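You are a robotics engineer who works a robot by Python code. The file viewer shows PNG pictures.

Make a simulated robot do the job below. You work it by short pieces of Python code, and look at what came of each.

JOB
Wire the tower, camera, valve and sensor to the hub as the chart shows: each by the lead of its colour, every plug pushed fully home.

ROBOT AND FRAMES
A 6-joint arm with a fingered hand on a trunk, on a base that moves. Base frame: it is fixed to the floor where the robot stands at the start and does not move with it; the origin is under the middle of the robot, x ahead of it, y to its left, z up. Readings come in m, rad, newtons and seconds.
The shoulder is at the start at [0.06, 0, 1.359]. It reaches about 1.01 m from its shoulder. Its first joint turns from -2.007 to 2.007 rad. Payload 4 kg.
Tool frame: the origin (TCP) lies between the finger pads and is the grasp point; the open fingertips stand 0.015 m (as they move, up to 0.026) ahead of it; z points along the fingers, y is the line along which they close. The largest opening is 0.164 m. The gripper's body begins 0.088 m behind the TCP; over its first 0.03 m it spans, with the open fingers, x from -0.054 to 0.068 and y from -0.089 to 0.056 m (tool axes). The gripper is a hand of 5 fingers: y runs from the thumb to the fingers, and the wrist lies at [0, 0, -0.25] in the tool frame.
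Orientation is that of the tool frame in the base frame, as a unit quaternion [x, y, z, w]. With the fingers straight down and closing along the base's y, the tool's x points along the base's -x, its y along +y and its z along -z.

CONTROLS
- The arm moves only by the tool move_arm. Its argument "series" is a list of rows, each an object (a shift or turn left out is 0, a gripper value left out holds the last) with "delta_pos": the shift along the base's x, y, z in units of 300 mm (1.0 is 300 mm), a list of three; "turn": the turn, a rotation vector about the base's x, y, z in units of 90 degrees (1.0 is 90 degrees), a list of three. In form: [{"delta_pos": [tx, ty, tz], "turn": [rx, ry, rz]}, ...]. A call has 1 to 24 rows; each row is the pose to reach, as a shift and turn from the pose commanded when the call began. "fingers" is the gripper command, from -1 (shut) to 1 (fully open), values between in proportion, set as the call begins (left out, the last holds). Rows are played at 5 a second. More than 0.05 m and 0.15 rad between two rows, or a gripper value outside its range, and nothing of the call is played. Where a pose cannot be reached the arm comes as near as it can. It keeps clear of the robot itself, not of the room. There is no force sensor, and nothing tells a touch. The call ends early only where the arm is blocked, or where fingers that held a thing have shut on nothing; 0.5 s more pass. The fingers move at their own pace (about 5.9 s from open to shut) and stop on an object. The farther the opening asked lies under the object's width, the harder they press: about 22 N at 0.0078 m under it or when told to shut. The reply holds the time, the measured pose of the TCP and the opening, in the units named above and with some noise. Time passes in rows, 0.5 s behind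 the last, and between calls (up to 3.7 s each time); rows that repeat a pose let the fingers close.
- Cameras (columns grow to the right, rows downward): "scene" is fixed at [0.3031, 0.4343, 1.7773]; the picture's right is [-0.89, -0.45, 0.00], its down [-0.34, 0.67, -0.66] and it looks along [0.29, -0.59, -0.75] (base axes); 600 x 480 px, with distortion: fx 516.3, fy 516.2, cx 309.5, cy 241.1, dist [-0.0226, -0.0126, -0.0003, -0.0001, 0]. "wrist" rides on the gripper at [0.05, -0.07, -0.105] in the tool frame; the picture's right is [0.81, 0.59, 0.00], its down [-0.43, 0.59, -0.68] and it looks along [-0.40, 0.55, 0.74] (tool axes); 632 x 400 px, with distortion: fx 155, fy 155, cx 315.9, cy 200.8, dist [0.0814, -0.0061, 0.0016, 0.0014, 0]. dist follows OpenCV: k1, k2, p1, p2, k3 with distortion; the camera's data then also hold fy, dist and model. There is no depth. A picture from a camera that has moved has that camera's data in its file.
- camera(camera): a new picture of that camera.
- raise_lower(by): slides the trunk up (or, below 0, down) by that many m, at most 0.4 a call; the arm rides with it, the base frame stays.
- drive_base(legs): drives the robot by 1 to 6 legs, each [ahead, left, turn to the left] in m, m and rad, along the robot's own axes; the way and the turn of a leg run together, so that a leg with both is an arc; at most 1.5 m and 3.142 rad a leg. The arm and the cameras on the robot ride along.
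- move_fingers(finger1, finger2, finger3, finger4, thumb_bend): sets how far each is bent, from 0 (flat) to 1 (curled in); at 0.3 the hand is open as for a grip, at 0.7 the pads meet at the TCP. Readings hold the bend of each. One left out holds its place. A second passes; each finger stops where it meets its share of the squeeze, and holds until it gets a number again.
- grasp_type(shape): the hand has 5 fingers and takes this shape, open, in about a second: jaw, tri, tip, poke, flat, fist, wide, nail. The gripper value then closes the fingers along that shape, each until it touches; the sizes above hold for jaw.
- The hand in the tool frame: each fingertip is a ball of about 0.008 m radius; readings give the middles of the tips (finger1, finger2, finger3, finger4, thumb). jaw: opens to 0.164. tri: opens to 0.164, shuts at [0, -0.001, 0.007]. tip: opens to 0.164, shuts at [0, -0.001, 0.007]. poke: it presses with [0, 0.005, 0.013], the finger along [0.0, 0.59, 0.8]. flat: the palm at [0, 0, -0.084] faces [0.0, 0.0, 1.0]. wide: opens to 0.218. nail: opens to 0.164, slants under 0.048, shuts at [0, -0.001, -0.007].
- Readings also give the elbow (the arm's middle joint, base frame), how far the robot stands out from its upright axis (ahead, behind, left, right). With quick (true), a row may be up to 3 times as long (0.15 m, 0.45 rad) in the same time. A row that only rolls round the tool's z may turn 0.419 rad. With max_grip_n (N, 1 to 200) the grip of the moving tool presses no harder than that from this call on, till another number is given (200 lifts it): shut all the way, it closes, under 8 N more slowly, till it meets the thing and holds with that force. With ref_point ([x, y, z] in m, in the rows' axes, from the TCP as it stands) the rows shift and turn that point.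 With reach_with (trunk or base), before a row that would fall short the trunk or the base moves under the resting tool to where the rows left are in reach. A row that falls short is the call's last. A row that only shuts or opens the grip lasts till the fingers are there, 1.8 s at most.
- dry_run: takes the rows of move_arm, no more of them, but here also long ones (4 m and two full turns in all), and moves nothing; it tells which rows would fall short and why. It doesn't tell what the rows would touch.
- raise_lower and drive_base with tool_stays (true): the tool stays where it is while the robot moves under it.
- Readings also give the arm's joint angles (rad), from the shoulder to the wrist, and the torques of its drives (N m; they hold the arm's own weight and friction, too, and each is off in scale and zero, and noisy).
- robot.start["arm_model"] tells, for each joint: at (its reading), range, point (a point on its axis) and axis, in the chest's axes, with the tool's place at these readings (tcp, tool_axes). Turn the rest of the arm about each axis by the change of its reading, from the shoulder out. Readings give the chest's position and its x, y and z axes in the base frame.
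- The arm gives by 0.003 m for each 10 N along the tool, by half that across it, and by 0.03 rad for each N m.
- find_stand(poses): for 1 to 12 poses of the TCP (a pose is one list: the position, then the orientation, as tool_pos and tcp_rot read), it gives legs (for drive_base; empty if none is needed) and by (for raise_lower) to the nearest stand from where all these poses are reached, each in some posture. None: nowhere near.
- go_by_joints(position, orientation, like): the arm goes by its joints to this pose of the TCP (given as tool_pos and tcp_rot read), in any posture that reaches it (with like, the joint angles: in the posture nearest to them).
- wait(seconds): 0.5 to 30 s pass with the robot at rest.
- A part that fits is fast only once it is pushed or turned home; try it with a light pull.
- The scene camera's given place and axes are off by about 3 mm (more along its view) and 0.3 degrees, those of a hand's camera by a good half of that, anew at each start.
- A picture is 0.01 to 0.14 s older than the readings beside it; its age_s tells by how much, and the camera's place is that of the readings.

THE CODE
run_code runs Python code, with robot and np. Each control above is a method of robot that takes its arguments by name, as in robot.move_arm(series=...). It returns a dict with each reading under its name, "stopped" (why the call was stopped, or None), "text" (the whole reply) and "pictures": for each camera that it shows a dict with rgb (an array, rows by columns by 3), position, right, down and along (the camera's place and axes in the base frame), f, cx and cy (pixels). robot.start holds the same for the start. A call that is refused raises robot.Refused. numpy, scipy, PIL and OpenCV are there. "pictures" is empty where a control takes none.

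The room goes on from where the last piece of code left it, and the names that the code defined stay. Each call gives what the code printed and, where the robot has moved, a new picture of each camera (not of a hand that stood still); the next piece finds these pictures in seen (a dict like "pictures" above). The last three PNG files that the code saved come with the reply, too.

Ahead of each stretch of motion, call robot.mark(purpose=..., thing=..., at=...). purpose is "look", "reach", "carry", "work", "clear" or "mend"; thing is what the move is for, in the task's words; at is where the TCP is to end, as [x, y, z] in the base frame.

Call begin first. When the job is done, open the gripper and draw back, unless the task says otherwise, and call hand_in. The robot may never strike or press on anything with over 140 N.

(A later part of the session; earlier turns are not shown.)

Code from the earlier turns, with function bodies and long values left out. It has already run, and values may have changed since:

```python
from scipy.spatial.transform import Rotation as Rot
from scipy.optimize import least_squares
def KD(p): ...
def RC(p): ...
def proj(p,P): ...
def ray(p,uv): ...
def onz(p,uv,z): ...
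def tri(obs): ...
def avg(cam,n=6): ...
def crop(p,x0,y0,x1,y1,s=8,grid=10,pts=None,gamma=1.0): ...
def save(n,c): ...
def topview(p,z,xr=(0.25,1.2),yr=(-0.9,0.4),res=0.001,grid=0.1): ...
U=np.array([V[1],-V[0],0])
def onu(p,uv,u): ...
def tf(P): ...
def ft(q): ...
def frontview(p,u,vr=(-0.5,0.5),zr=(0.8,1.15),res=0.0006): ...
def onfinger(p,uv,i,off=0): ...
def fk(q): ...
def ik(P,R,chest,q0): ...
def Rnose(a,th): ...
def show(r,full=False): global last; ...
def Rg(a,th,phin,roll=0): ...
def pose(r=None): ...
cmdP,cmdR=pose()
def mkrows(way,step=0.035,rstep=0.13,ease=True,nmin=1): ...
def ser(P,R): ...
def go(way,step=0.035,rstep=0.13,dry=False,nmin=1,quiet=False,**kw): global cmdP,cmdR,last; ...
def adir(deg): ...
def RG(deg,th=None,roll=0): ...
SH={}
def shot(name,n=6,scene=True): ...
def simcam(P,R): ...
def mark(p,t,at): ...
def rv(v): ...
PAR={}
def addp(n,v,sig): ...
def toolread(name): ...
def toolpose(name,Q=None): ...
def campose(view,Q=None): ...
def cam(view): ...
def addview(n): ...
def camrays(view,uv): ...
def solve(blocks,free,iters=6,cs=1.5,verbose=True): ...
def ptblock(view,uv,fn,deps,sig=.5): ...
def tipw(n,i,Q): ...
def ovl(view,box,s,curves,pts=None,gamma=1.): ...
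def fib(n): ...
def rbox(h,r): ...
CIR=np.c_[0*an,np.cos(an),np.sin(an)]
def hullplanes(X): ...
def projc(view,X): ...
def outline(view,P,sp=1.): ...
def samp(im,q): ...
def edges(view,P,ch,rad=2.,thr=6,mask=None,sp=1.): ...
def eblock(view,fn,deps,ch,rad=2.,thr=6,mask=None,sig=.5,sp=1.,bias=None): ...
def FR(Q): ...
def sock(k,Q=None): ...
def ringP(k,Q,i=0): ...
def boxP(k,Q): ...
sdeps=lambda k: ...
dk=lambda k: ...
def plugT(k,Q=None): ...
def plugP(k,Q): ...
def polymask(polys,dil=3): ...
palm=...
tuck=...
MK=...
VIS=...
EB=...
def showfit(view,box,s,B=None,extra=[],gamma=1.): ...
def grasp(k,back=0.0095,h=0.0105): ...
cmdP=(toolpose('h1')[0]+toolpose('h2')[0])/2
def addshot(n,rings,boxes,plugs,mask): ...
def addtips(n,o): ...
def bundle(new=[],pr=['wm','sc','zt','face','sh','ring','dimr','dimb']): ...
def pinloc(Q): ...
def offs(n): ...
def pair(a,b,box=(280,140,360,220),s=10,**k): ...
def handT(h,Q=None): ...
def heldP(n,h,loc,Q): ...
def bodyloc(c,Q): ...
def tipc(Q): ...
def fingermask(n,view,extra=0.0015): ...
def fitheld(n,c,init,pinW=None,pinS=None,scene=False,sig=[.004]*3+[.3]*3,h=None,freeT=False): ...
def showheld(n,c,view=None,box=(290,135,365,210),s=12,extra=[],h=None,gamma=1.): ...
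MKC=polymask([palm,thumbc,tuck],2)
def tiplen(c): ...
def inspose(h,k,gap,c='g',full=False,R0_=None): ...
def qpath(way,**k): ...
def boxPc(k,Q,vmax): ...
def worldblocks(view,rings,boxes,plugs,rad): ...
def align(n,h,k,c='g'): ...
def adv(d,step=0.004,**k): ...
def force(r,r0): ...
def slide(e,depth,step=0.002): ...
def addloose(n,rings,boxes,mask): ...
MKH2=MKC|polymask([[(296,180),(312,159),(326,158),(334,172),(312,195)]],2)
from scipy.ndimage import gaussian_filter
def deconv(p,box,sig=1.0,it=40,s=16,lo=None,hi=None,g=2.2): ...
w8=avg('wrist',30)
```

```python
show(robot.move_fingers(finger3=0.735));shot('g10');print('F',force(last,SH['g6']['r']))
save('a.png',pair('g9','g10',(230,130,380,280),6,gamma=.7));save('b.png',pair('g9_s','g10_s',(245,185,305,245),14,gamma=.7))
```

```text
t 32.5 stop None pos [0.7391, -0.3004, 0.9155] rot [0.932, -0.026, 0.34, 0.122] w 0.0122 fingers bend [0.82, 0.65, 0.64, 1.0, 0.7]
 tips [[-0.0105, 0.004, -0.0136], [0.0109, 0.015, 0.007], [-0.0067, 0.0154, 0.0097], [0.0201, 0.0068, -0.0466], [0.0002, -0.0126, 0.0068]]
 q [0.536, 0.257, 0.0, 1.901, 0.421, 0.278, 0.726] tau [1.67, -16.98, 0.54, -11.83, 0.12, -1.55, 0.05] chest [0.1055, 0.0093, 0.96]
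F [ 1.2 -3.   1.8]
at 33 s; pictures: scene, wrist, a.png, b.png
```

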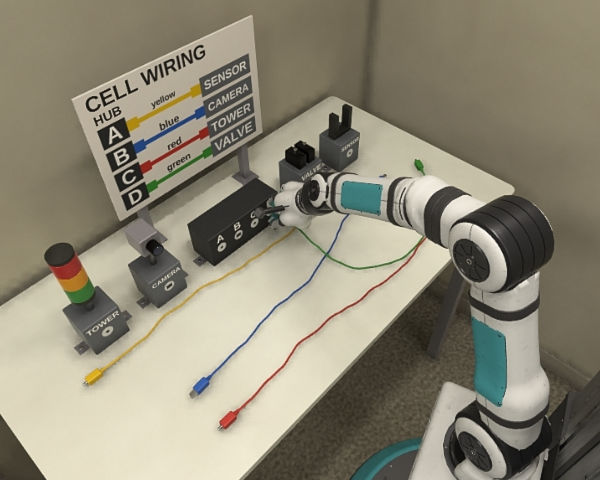

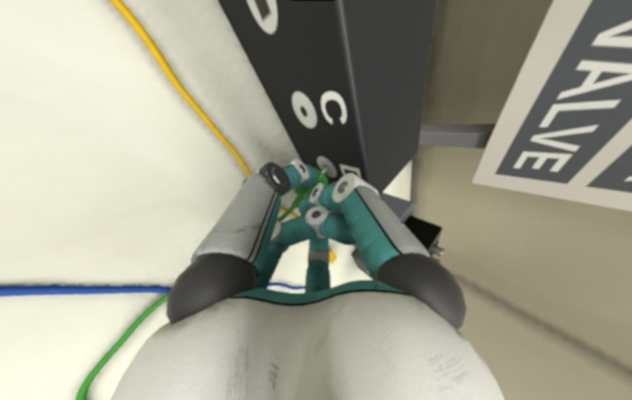

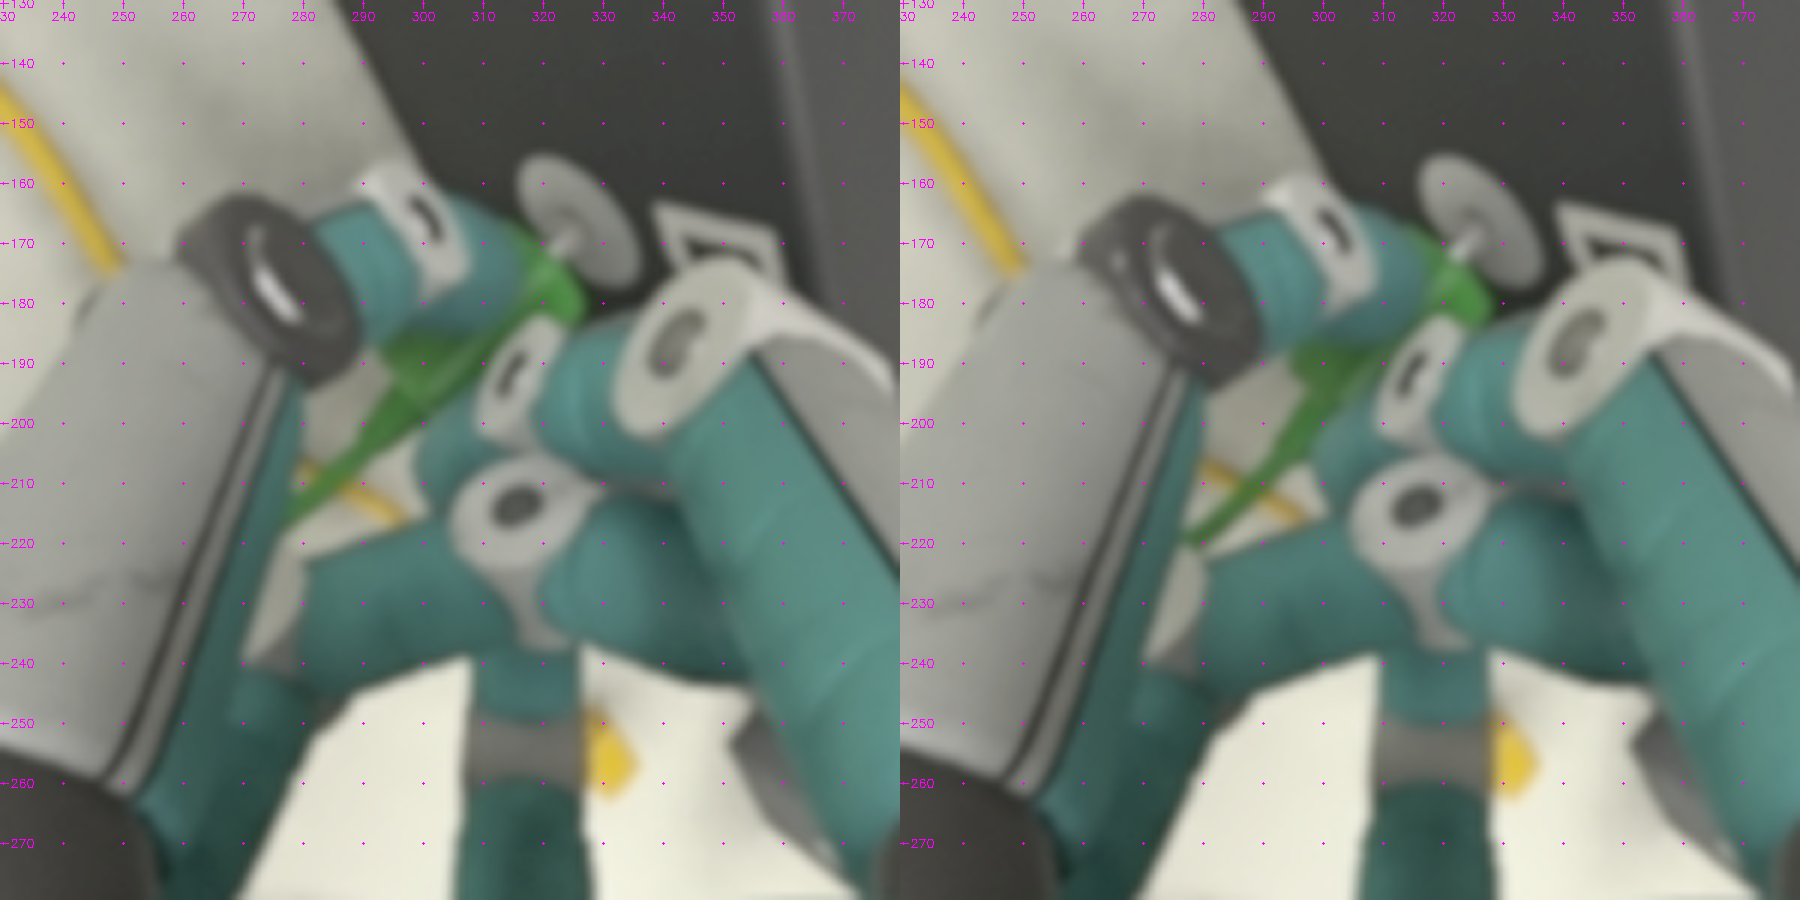

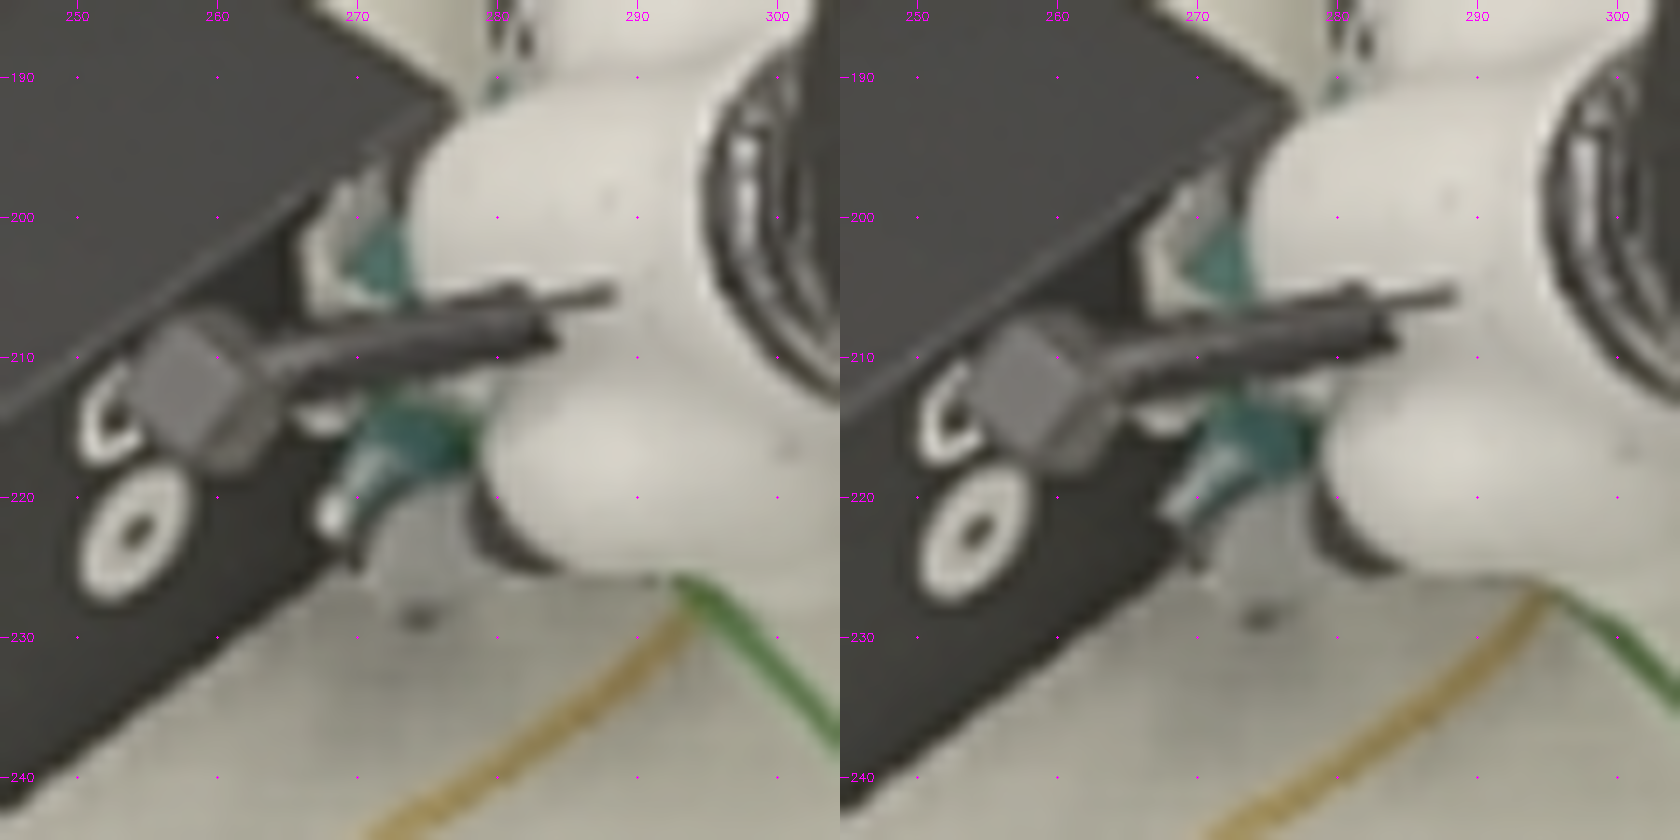

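```python
thumbd=[(190,262),(240,178),(258,168),(268,160),(284,164),(294,157),(312,166),(318,178),(310,188),(281,195),(270,290)]
MKD=polymask([palm,thumbd,tuck,[(296,185),(316,166),(322,168),(330,181),(312,200)]],2)
def tipsrel(n,k):
    F=FR(PAR);t=np.array([(tipw(n,i,PAR)-sock(k))@F for i in range(5)])*1e3;print(n,'tips rel. socket f1,f2,f3,th',t[[0,1,2,4]].round(1).tolist(),'mid',((t[2]+t[4])/2).round(1));return t
for n in('g9','g10'): addloose(n,['B','C','D'],['hub'],MKD)
for n in('g6','g7','g8','g9','g10'): tipsrel(n,'D')
def plugAt(k,depth,yaw=0,pitch=0,roll=0):
    F=FR(PAR);B=F@Rot.from_euler('ZYX',[yaw,pitch,roll],degrees=True).as_matrix();return sock(k)+F[:,0]*depth-B[:,0]*.025,B
boot=np.vstack([CIR*.004+[-.015,0,0],CIR*.003+[-.027,0,0]])
def drawplug(n,pB,box=(270,140,350,225),s=11):
    p,B=pB;return showfit(n,box,s,[],[p+x@B.T for x in(bodyloc('g',PAR),pinloc(PAR),boot)],gamma=.7)
save('a.png',np.hstack([drawplug('g8',plugAt('D',.0025,3,0,-17)),drawplug('g10',plugAt('D',.002,22,-3,15))]))
```

```text
g6 tips rel. socket f1,f2,f3,th [[-54.5, -8.7, 11.8], [-23.6, -16.3, 13.3], [-35.6, -11.9, 4.9], [-35.0, 16.2, -3.6]] mid [-35.3   2.2   0.7]
g7 tips rel. socket f1,f2,f3,th [[-47.5, -9.3, 12.7], [-16.6, -16.9, 14.1], [-29.6, -11.8, 5.2], [-28.0, 15.6, -2.7]] mid [-28.8   1.9   1.2]
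g8 tips rel. socket f1,f2,f3,th [[-40.7, -9.1, 13.1], [-9.8, -16.7, 14.5], [-22.8, -11.6, 5.6], [-21.3, 15.9, -2.4]] mid [-22.    2.1   1.6]
g9 tips rel. socket f1,f2,f3,th [[-41.6, -9.2, 14.1], [-10.6, -15.7, 15.0], [-21.6, -19.6, 1.1], [-23.0, 8.3, 1.9]] mid [-22.3  -5.6   1.5]
g10 tips rel. socket f1,f2,f3,th [[-41.6, -9.2, 13.8], [-10.6, -15.7, 14.6], [-21.5, -20.7, 1.4], [-22.6, 8.3, 2.1]] mid [-22.1  -6.2   1.8]
at 33 s; pictures: a.png
```

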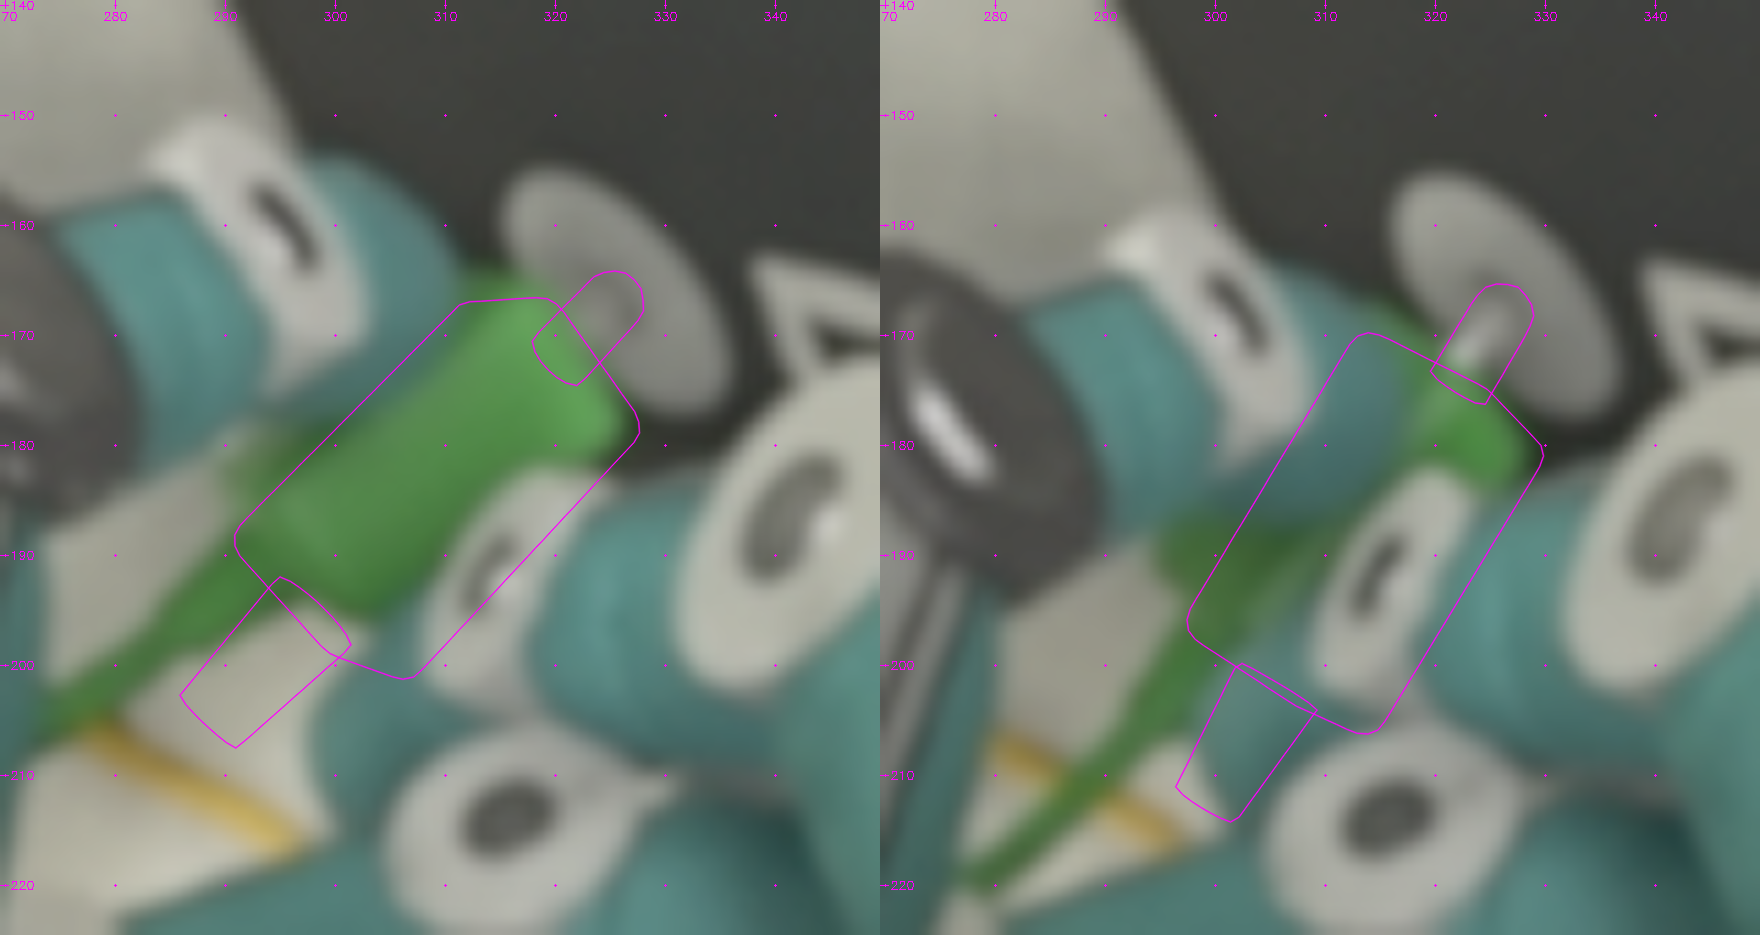

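```python
for x in(-.024,-.025,-.026,-.027,-.028): 
    p,R=plugT('gL');print(x,proj(cam('g4'),heldP('g4','Hg4',np.array([x,0,0]),PAR)).round(1),proj(cam('g2'),p+x*R[:,0]).round(1))
save('a.png',np.vstack([np.hstack([deconv(SH[n],(275,160,335,220),s=12,it=20) for n in row]) for row in[('g2','g4'),('g8','g10')]]))
```

```text
-0.024 [[296.8 192.9]] [[296.3 197.2]]
-0.025 [[296.  193.6]] [[295.4 197.9]]
-0.026 [[295.2 194.4]] [[294.6 198.6]]
-0.027 [[294.3 195.2]] [[293.8 199.4]]
-0.028 [[293.5 196. ]] [[292.9 200.1]]
at 33 s; pictures: a.png
```

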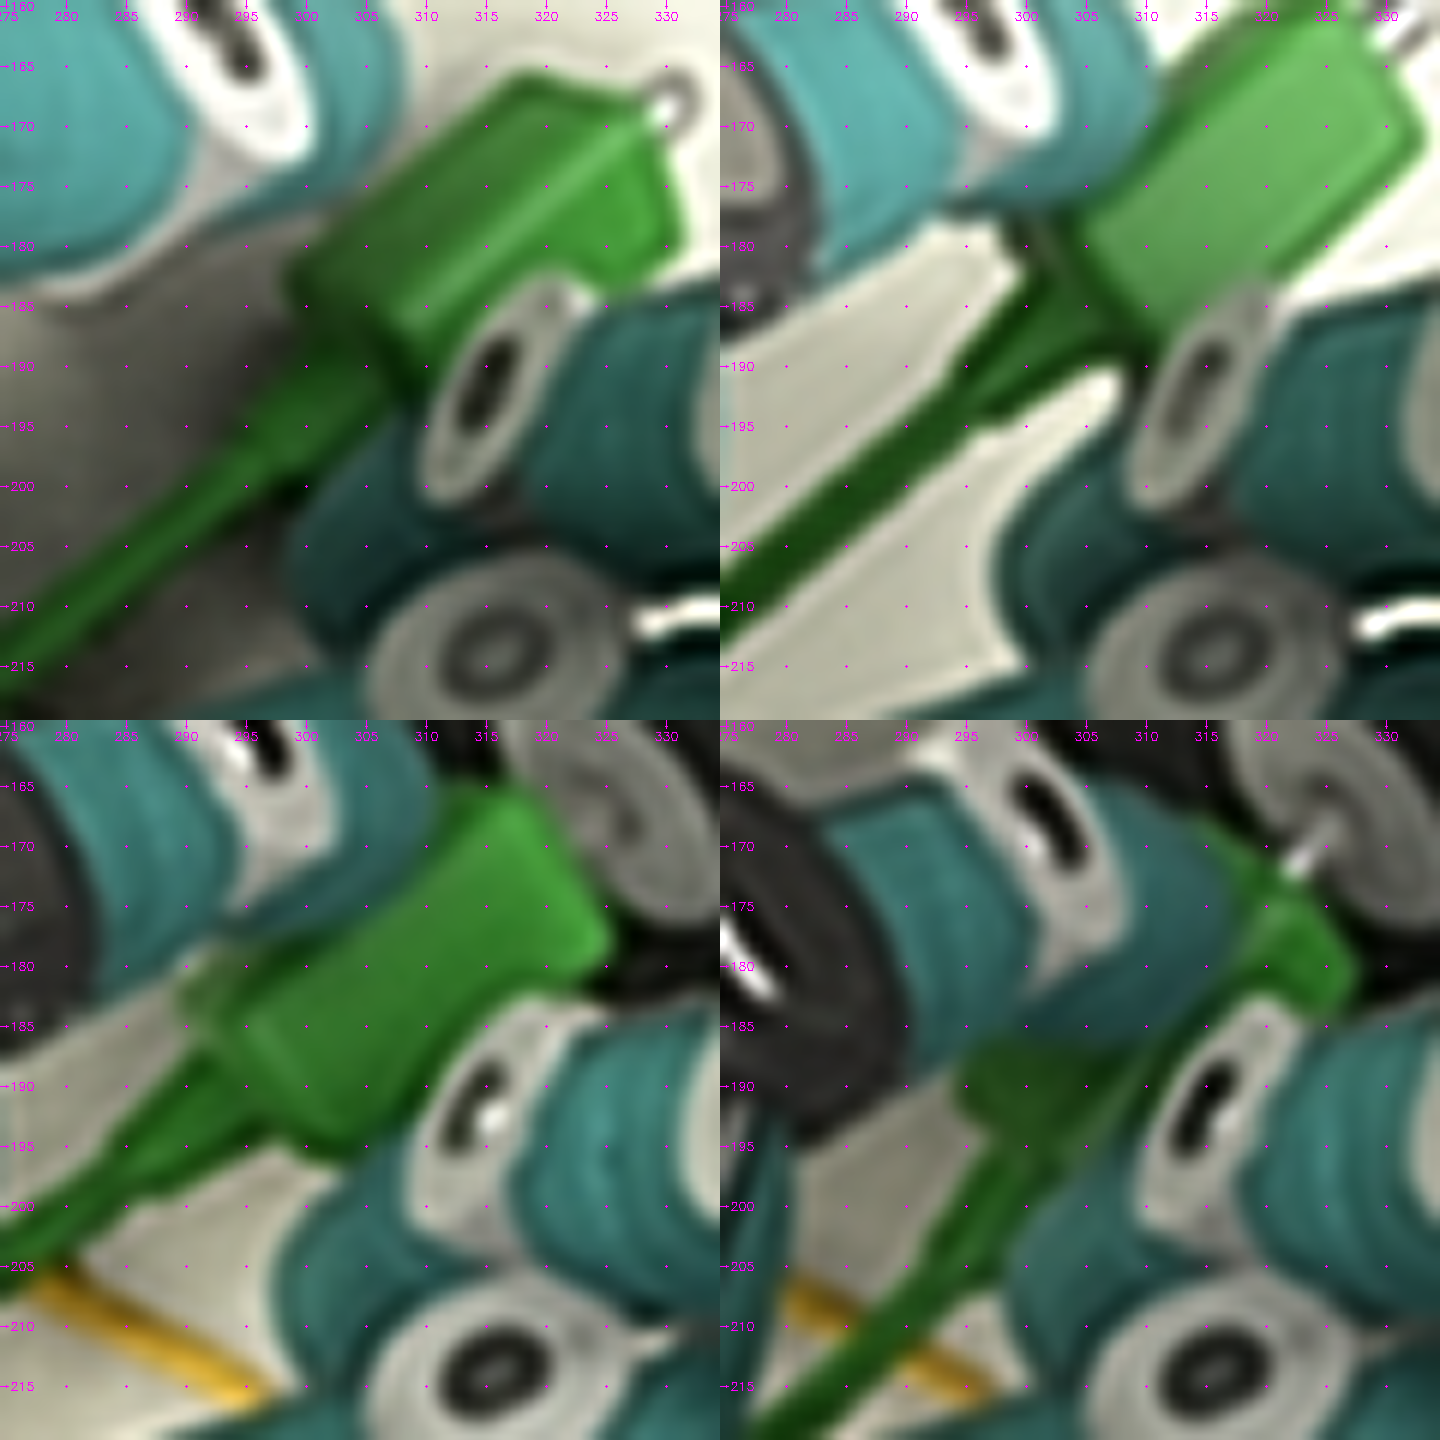

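```python
def axisfit(n,k,pin,bt,insock=True):
    F=FR(PAR);c=cam(n);t=np.array([(tipw(n,i,PAR)-sock(k))@F for i in(2,4)]);m=t.mean(0);d=t[1]-t[0];d/=np.linalg.norm(d)
    def parts(x):
        a=Rot.from_euler('ZY',x[3:]).as_matrix()[:,0];return x[:3],a
    def f(x):
        p,a=parts(x);r=[*(proj(c,sock(k)+F@p)[0]-pin)/.4,*(proj(c,sock(k)+F@(p-.04725*a))[0]-bt)/.5]
        q=p+a*((m-p)@a);r+=[(m-q)@d/.0008]
        if insock: r+=[p[1]/.0005,p[2]/.0005]
        return r
    o=least_squares(f,np.zeros(5),x_scale=[.001]*3+[.03]*2);p,a=parts(o.x);q=p+a*((m-p)@a)
    print(n,'tip ball',(p*1e3).round(1),'yaw,pitch(nose down+)',np.degrees(o.x[3:]).round(1),'axis at pinch',(q*1e3).round(1),'res',np.round(o.fun,1));return o.x
axisfit('g7','D',(329,162.7),(293.5,193.8));axisfit('g8','D',(323.8,167.8),(286,197.3));axisfit('g10','D',(324.3,168.7),(294,205.8))
for n in('g7','g8','g10'):print(proj(cam(n),sock('D')))
```

```text
g7 tip ball [-1.1  0.1 -0.2] yaw,pitch(nose down+) [-5.8  4.4] axis at pinch [-28.7   2.9   1.9] res [ 0.5  0.2 -0.   0.4 -1.   0.1 -0.5]
g8 tip ball [-1.6 -0.1 -0.2] yaw,pitch(nose down+) [-9.6  5.2] axis at pinch [-21.8   3.4   1.7] res [ 0.5  0.2 -0.   0.4 -1.5 -0.1 -0.4]
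g10 tip ball [-2.6  0.2  0.1] yaw,pitch(nose down+) [ 23.6 -16.8] axis at pinch [-19.3  -7.1  -5.4] res [ 0.  -0.2 -0.6  0.2  1.5  0.4  0.2]
[[330.19680642 162.11543736]]
[[325.28675223 166.777429  ]]
[[326.14673131 167.00169036]]
at 33 s; pictures: none, as the robot has not moved
```

```python
def axisfit2(n,k,bt,d0=-.0003,sd0=.0007):
    F=FR(PAR);c=cam(n);t=np.array([(tipw(n,i,PAR)-sock(k))@F for i in(2,4)]);m=t.mean(0);d=t[1]-t[0];d/=np.linalg.norm(d)
    def parts(x): return np.array([x[0],0,0]),Rot.from_euler('ZY',x[1:]).as_matrix()[:,0]
    def f(x):
        p,a=parts(x);q=p+a*((m-p)@a);return [*(proj(c,sock(k)+F@(p-.04725*a))[0]-bt)/.5,(m-q)@d/.0008,(x[0]-d0)/sd0]
    o=least_squares(f,np.zeros(3),x_scale=[.001]+[.03]*2);p,a=parts(o.x);q=p+a*((m-p)@a)
    print(n,'depth',(p[0]*1e3+2.75).round(1),'yaw,pitch(nose down+)',np.degrees(o.x[1:]).round(1),'axis at pinch',(q*1e3).round(1),'res',np.round(o.fun,1));return p[0]+.00275,*np.degrees(o.x[1:])
x7=axisfit2('g7','D',(293.5,193.8));x8=axisfit2('g8','D',(286,197.3));x9=axisfit2('g9','D',(290.5,204));x10=axisfit2('g10','D',(294,205.8))
save('a.png',np.vstack([np.hstack([drawplug('g7',plugAt('D',*x7,-17),s=9),drawplug('g8',plugAt('D',*x8,-17),s=9)]),np.hstack([drawplug('g9',plugAt('D',*x9,10),s=9),drawplug('g10',plugAt('D',*x10,10),s=9)])]))
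```

```text
g7 depth 2.6 yaw,pitch(nose down+) [-3.9  1.3] axis at pinch [-28.8   2.    0.6] res [-0.   0.1 -0.3  0.2]
g8 depth 2.7 yaw,pitch(nose down+) [-5.6 -0.5] axis at pinch [-22.    2.2  -0.2] res [-0.1  0.3 -0.7  0.4]
g9 depth 1.9 yaw,pitch(nose down+) [ 13.6 -12.3] axis at pinch [-21.1  -4.9  -4.6] res [ 0.5 -0.4 -0.6 -0.8]
g10 depth 2.5 yaw,pitch(nose down+) [16.1 -9. ] axis at pinch [-21.2  -6.   -3.5] res [-0.  0.  0.  0.]
at 33 s; pictures: a.png
```

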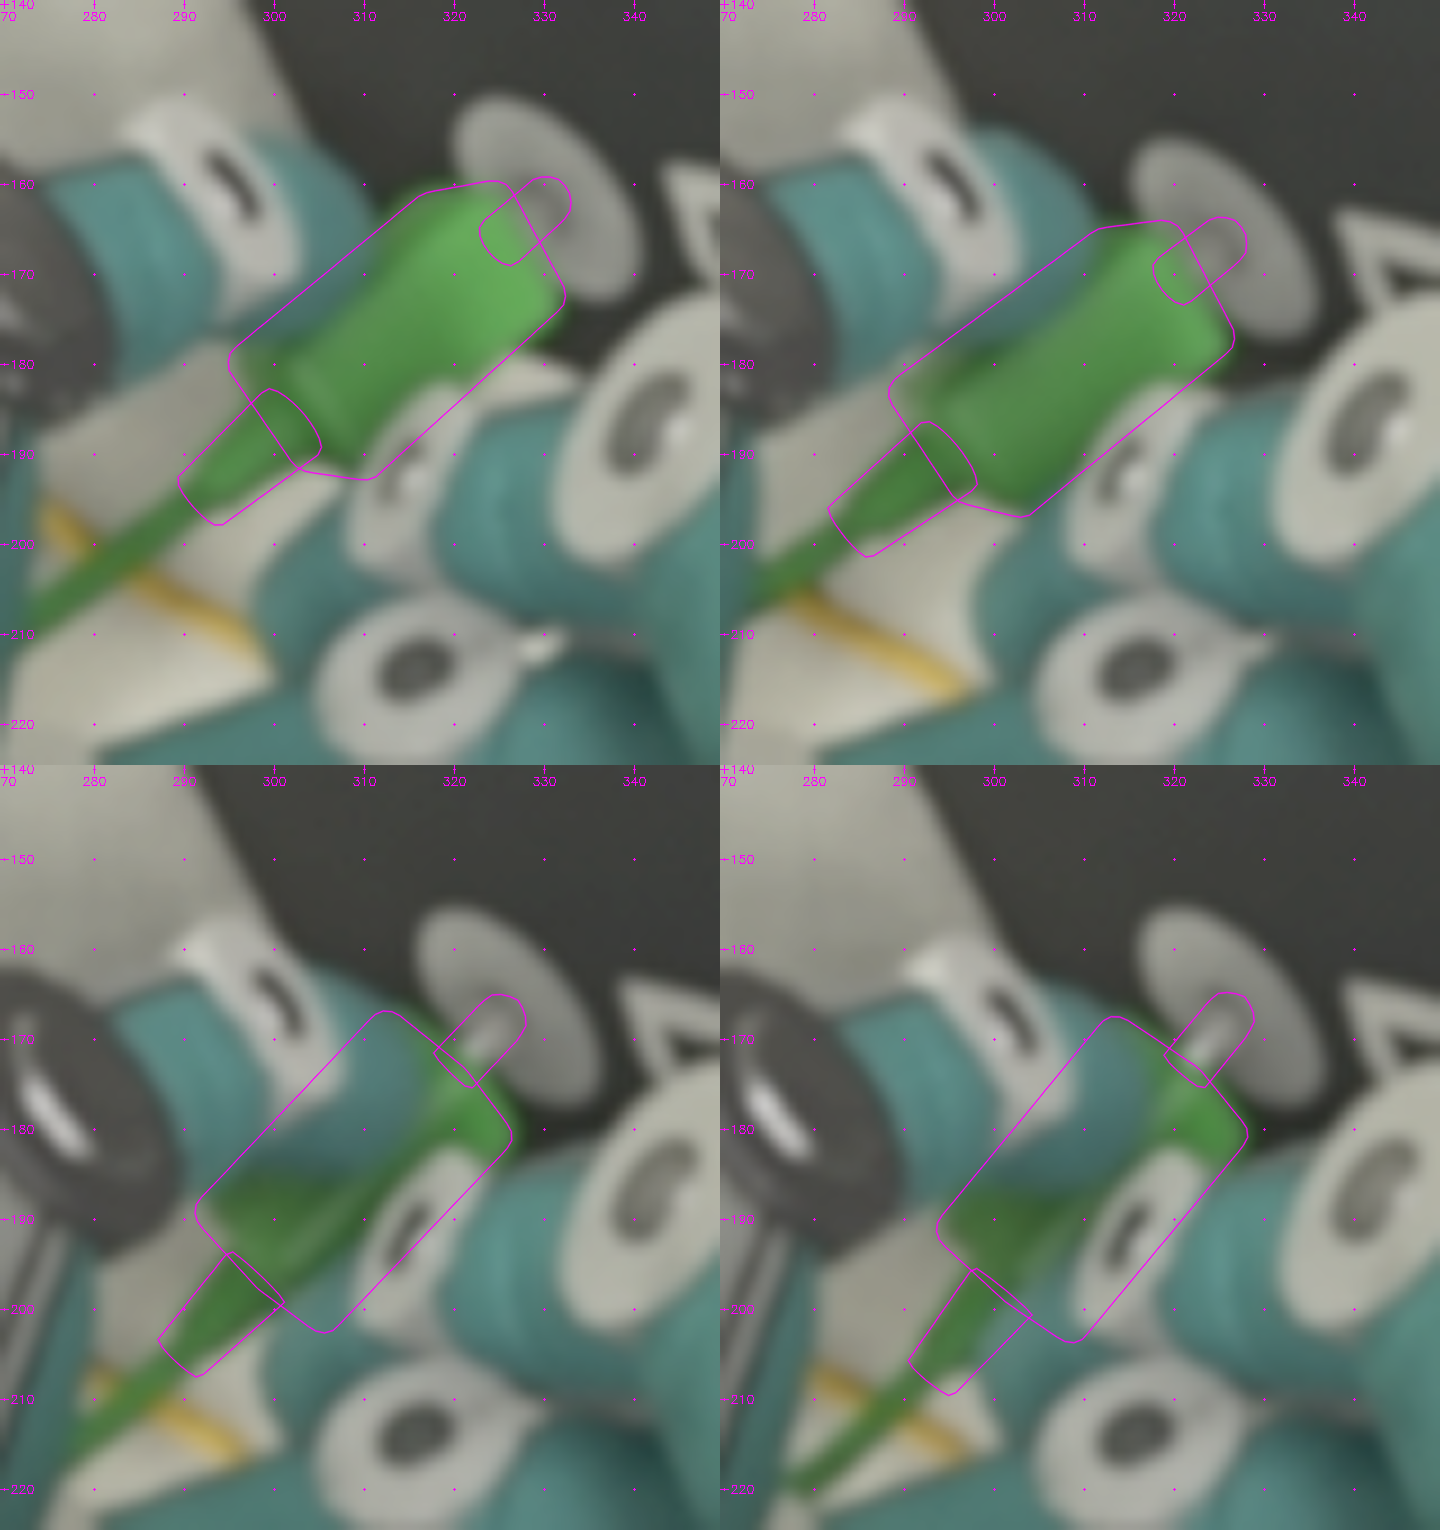

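```python
def swing(n,k,yaw,pitch,roll=0,d=(0,0,0),rstep=0.06):
    F=FR(PAR);Rr=F@Rot.from_euler('ZYX',[yaw,pitch,roll],degrees=True).as_matrix()@F.T;p=toolpose(n)[0];c=sock(k)
    return go([(cmdP+(c+Rr@(p-c)-p)+F@np.array(d),Rr@cmdR)],step=0.004,rstep=rstep)
swing('g10','D',-12,7,d=(0.0003,0.001,0.0003));shot('g11');print('F',force(last,SH['g6']['r']))
addloose('g11',['B','C','D'],['hub'],MKD);tipsrel('g11','D')
save('a.png',np.hstack([crop(SH['g11'],270,140,350,225,11,gamma=.7),drawplug('g11',plugAt('D',.0025,0,0,10))]))
```

```text
t 34.0 stop None pos [0.7418, -0.2953, 0.9184] rot [0.944, -0.126, 0.271, 0.137] w 0.011 fingers bend [0.82, 0.65, 0.64, 1.0, 0.7]
 tips [[-0.0105, 0.0039, -0.0126], [0.0109, 0.015, 0.007], [-0.0054, 0.0168, 0.0101], [0.0201, 0.0068, -0.0466], [0.0001, -0.0103, 0.0062]]
 q [0.452, 0.288, 0.0, 1.796, -0.194, 0.452, 1.529] tau [2.08, -16.97, 0.2, -11.89, -0.52, -0.92, 0.08] chest [0.1057, 0.0094, 0.96]
 rows 5 err mm uvz [-1.2  0.4  0.4] mrad [-1.4 -0.5 -3. ]
F [ 0.2 -3.7  2.2]
g11 tips rel. socket f1,f2,f3,th [[-39.4, -0.7, 17.9], [-11.1, -13.4, 15.9], [-23.1, -17.0, 4.8], [-19.7, 10.7, 5.7]] mid [-21.4  -3.2   5.2]
at 34 s; pictures: scene, wrist, a.png
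```

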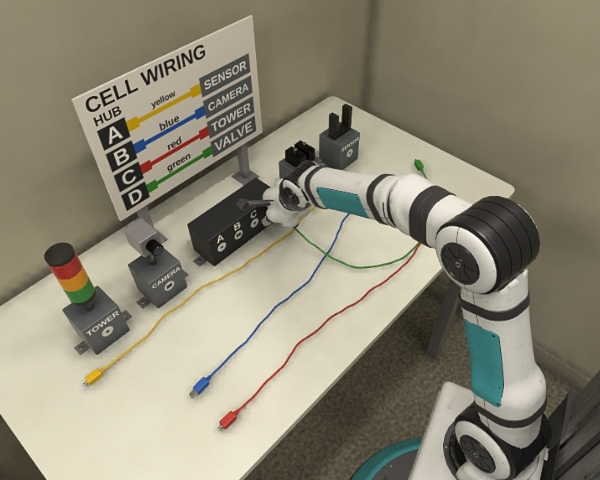

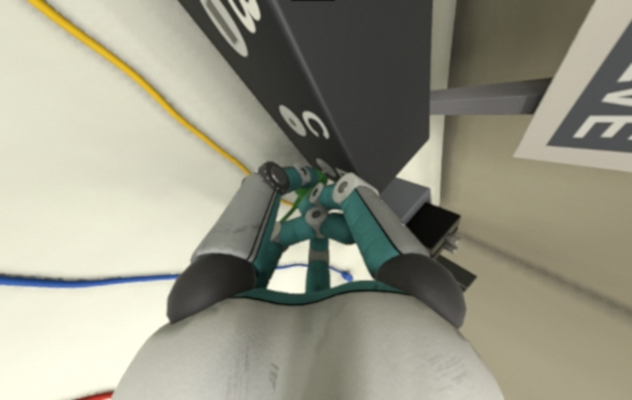

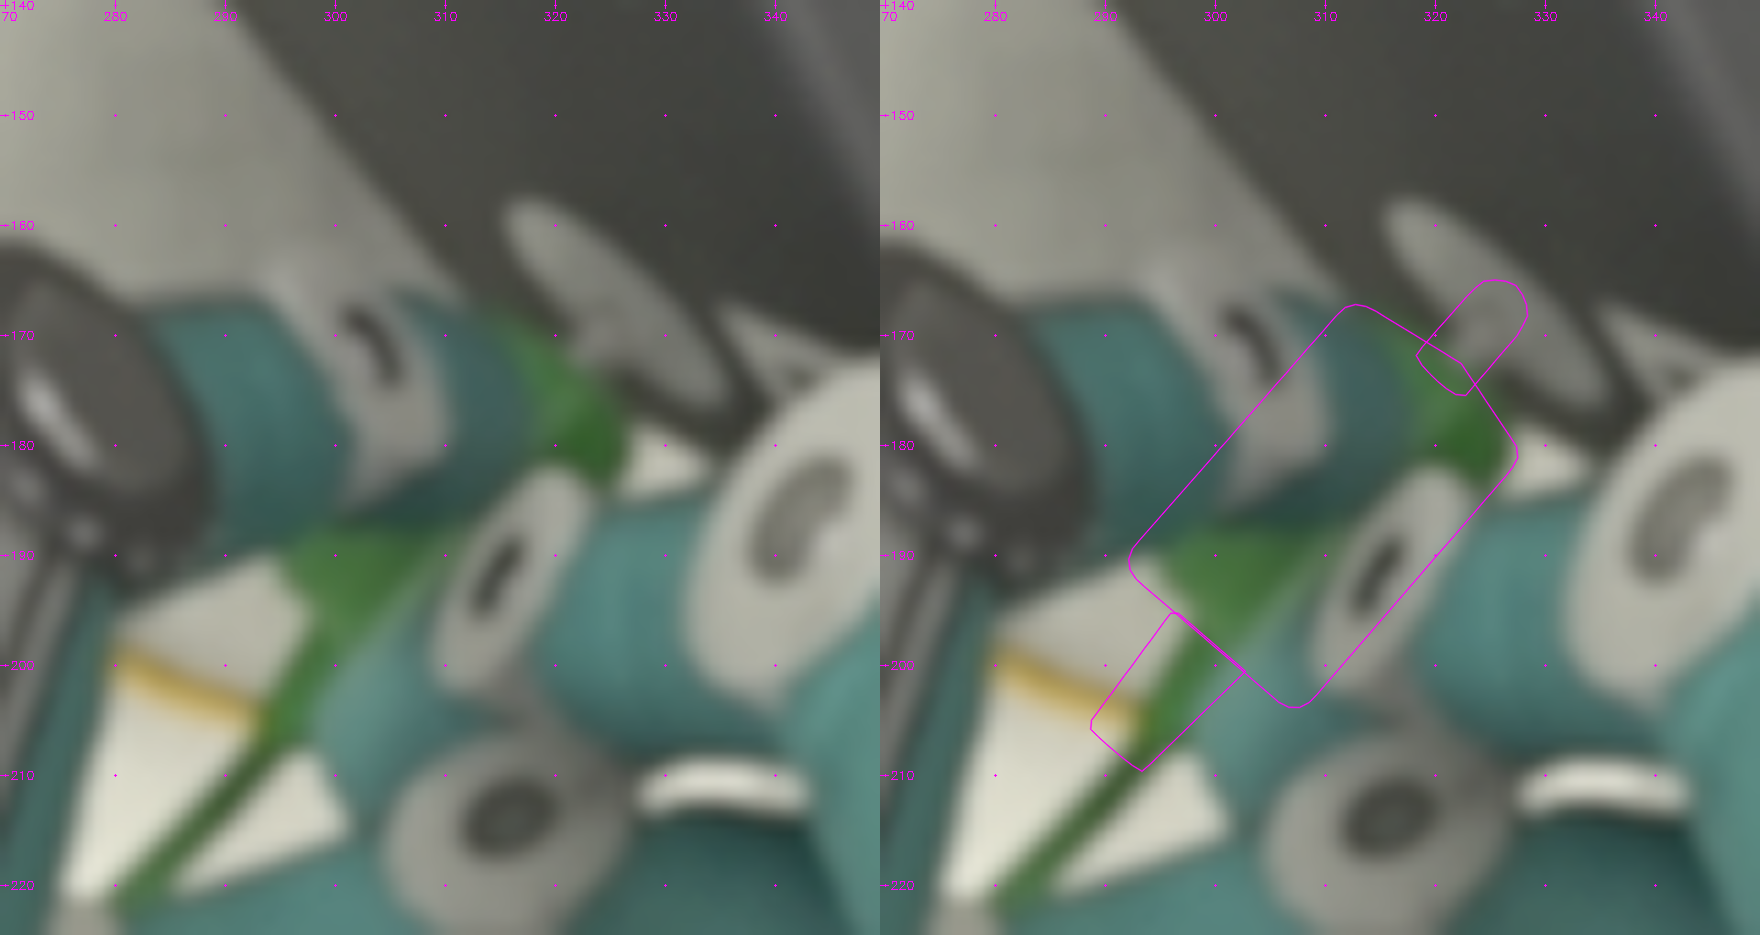

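```python
mark('work','push the green plug into hub socket D',cmdP+FR(PAR)@[0.008,0.003,0])
F=FR(PAR);go([(cmdP+F@[0.001,0.003,0],cmdR),(cmdP+F@[0.008,0.0035,0],cmdR)],step=0.0036);shot('g12');print('F',force(last,SH['g11']['r']))
addloose('g12',['B','C'],['hub'],MKD);tipsrel('g12','D')
save('a.png',np.hstack([crop(SH['g12'],270,140,350,225,11,gamma=.7),drawplug('g12',plugAt('D',.009,0,0,10))]))
```

```text
t 35.1 stop None pos [0.7484, -0.2937, 0.9179] rot [0.944, -0.128, 0.27, 0.137] w 0.011 fingers bend [0.82, 0.66, 0.63, 1.0, 0.7]
 tips [[-0.0105, 0.0039, -0.0126], [0.0095, 0.0149, 0.0057], [-0.0092, 0.0156, 0.0109], [0.0201, 0.0068, -0.0466], [0.0001, -0.0103, 0.0062]]
 q [0.443, 0.304, 0.0, 1.773, -0.211, 0.464, 1.557] tau [-0.24, -16.33, 0.54, -13.09, -0.27, -2.35, -0.02] chest [0.1048, 0.0101, 0.9605]
 rows 3 err mm uvz [-3.3  0.4 -0.1] mrad [-0.1  0.8 -7.1]
F [ 7.4  2.2 -1.9]
g12 tips rel. socket f1,f2,f3,th [[-34.6, 2.5, 18.6], [-8.3, -10.2, 16.7], [-21.0, -13.1, 2.4], [-14.8, 13.8, 6.4]] mid [-17.9   0.3   4.4]
at 35 s; pictures: scene, wrist, a.png
```

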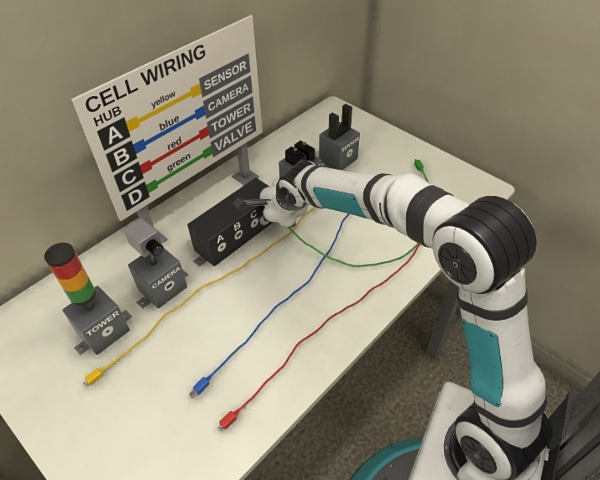

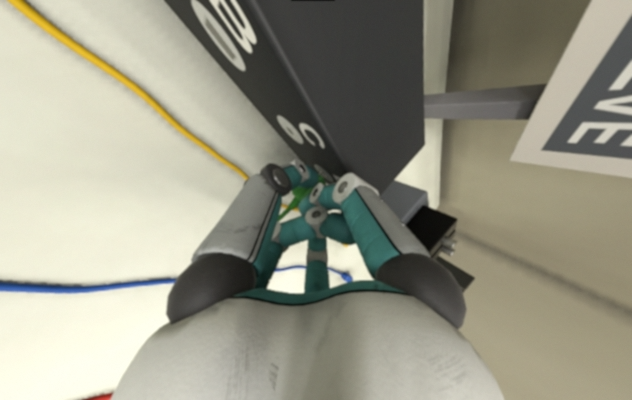

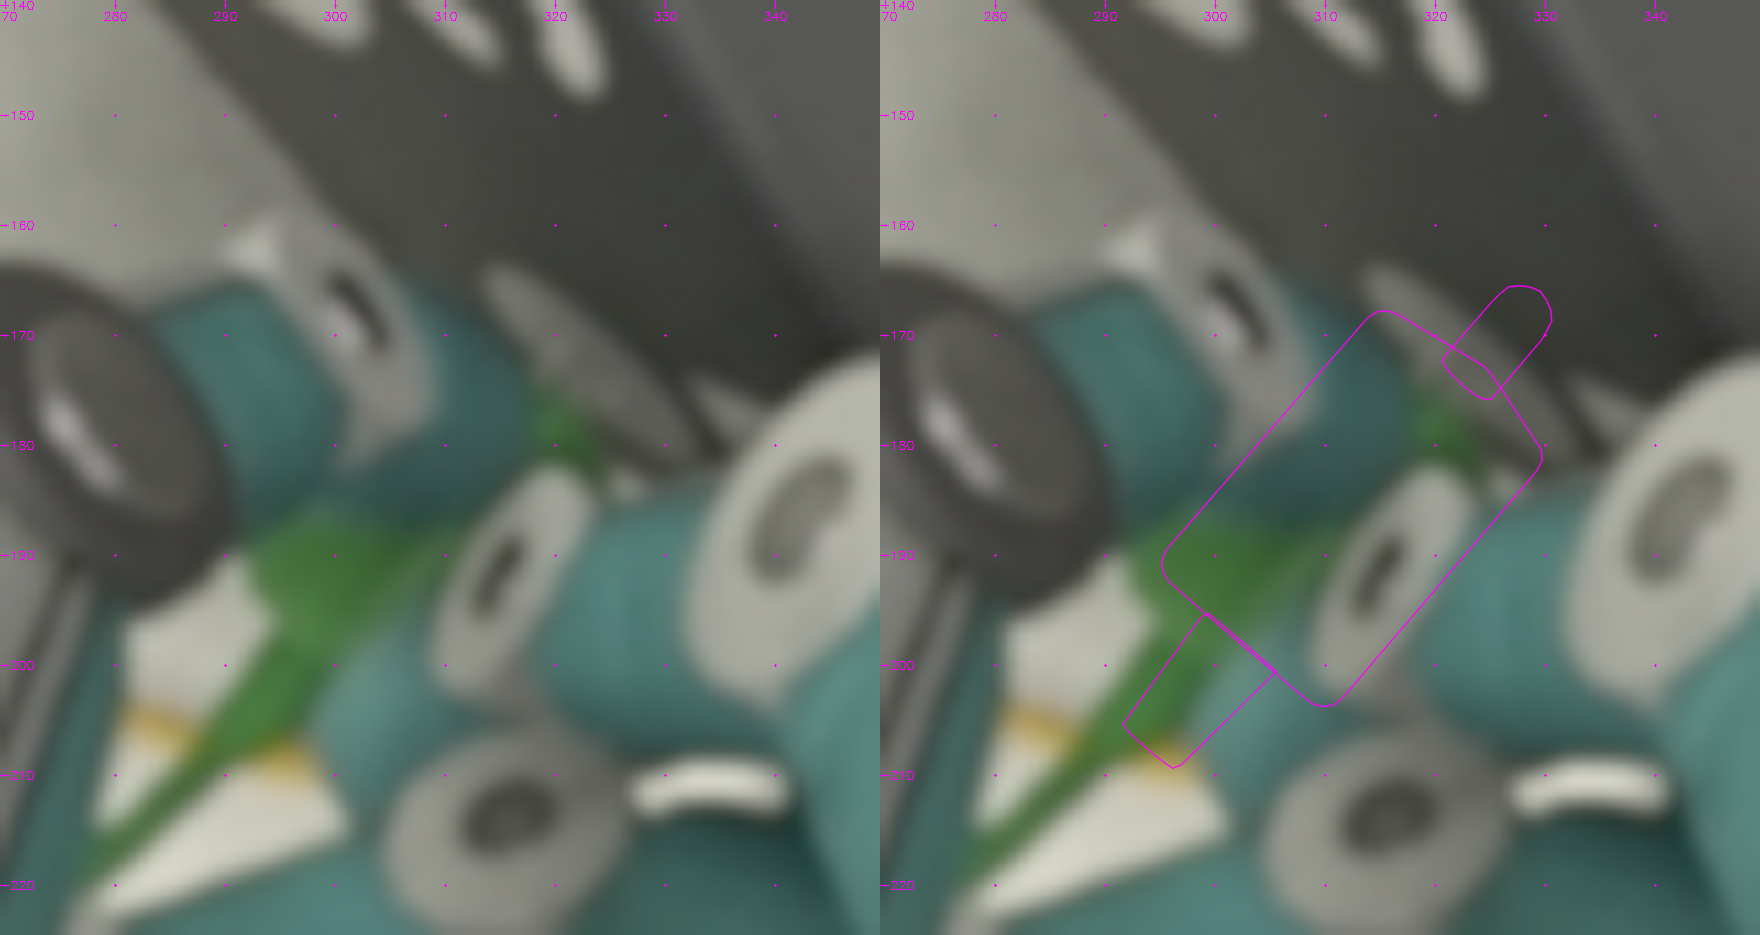

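```python
x11=axisfit2('g11','D',(295.8,206.5),sd0=.002);x12=axisfit2('g12','D',(290.5,207.5),sd0=.002)
mark('mend','move the pinch back behind the green plug',cmdP-0.02*U)
adv([-0.004,0,0],step=0.004)
show(robot.move_fingers(finger3=0.67,thumb_bend=0.69));shot('g13')
adv([-0.006,0,-0.001],step=0.003);shot('g14');print('F',force(last,SH['g11']['r']))
for n in('g13','g14'): addloose(n,['B','C'],['hub'],MKD);tipsrel(n,'D')
save('a.png',np.hstack([drawplug('g13',plugAt('D',.003,0,0,10)),drawplug('g14',plugAt('D',.003,0,0,10))]))
```

```text
g11 depth 3.0 yaw,pitch(nose down+) [ 8.2 -4.4] axis at pinch [-20.9  -3.1  -1.7] res [-0.1  0.   0.1  0.3]
g12 depth 4.7 yaw,pitch(nose down+) [-2.6 -1.5] axis at pinch [-17.8   0.9  -0.5] res [-0.2  0.2  0.1  1.1]
t 35.6 stop None pos [0.7467, -0.293, 0.9185] rot [0.945, -0.125, 0.269, 0.137] w 0.011 fingers bend [0.82, 0.65, 0.63, 1.0, 0.7]
 tips [[-0.0105, 0.0039, -0.0126], [0.0097, 0.0143, 0.0067], [-0.0075, 0.016, 0.0108], [0.0201, 0.0068, -0.0466], [0.0001, -0.0103, 0.0062]]
 q [0.445, 0.297, 0.0, 1.782, -0.201, 0.461, 1.541] tau [-0.01, -17.96, 0.29, -11.45, -0.14, -1.52, -0.11] chest [0.1056, 0.0095, 0.9605]
 rows 1 err mm uvz [-1.1  0.5  0.5] mrad [-1.2  4.1 -1.4]
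t 36.9 stop None pos [0.7462, -0.2933, 0.9189] rot [0.945, -0.126, 0.269, 0.138] w 0.0118 fingers bend [0.82, 0.65, 0.66, 1.0, 0.7]
 tips [[-0.0106, 0.004, -0.0131], [0.011, 0.0142, 0.0076], [-0.0047, 0.0179, 0.0065], [0.0201, 0.0068, -0.0466], [-0.0004, -0.011, 0.0077]]
 q [0.445, 0.297, 0.0, 1.784, -0.201, 0.461, 1.539] tau [0.25, -17.29, 0.46, -12.55, -0.15, -1.76, -0.03] chest [0.1053, 0.0097, 0.9605]
t 38.1 stop None pos [0.7423, -0.2937, 0.9155] rot [0.945, -0.124, 0.271, 0.138] w 0.0142 fingers bend [0.82, 0.64, 0.65, 1.0, 0.7]
 tips [[-0.0108, 0.0036, -0.0126], [0.012, 0.0169, 0.0075], [-0.0117, 0.0114, 0.0088], [0.0201, 0.0068, -0.0466], [0.0004, -0.0153, 0.0077]]
 q [0.449, 0.284, 0.0, 1.806, -0.199, 0.447, 1.532] tau [1.02, -16.42, 0.3, -9.15, -0.14, 0.26, 0.09] chest [0.1075, 0.0096, 0.9598]
 rows 3 err mm uvz [ 0.8 -1.4 -1.5] mrad [-4.1  0.8  0.5]
F [-5.6  2.9 -0.7]
g13 tips rel. socket f1,f2,f3,th [[-37.3, 2.2, 18.5], [-8.2, -9.8, 15.4], [-22.0, -14.4, 8.4], [-16.8, 14.0, 4.2]] mid [-19.4  -0.2   6.3]
g14 tips rel. socket f1,f2,f3,th [[-40.8, 1.6, 15.8], [-11.2, -13.2, 14.5], [-30.0, -9.9, -0.6], [-19.7, 17.4, 1.8]] mid [-24.8   3.7   0.6]
at 38 s; pictures: scene, wrist, a.png
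```

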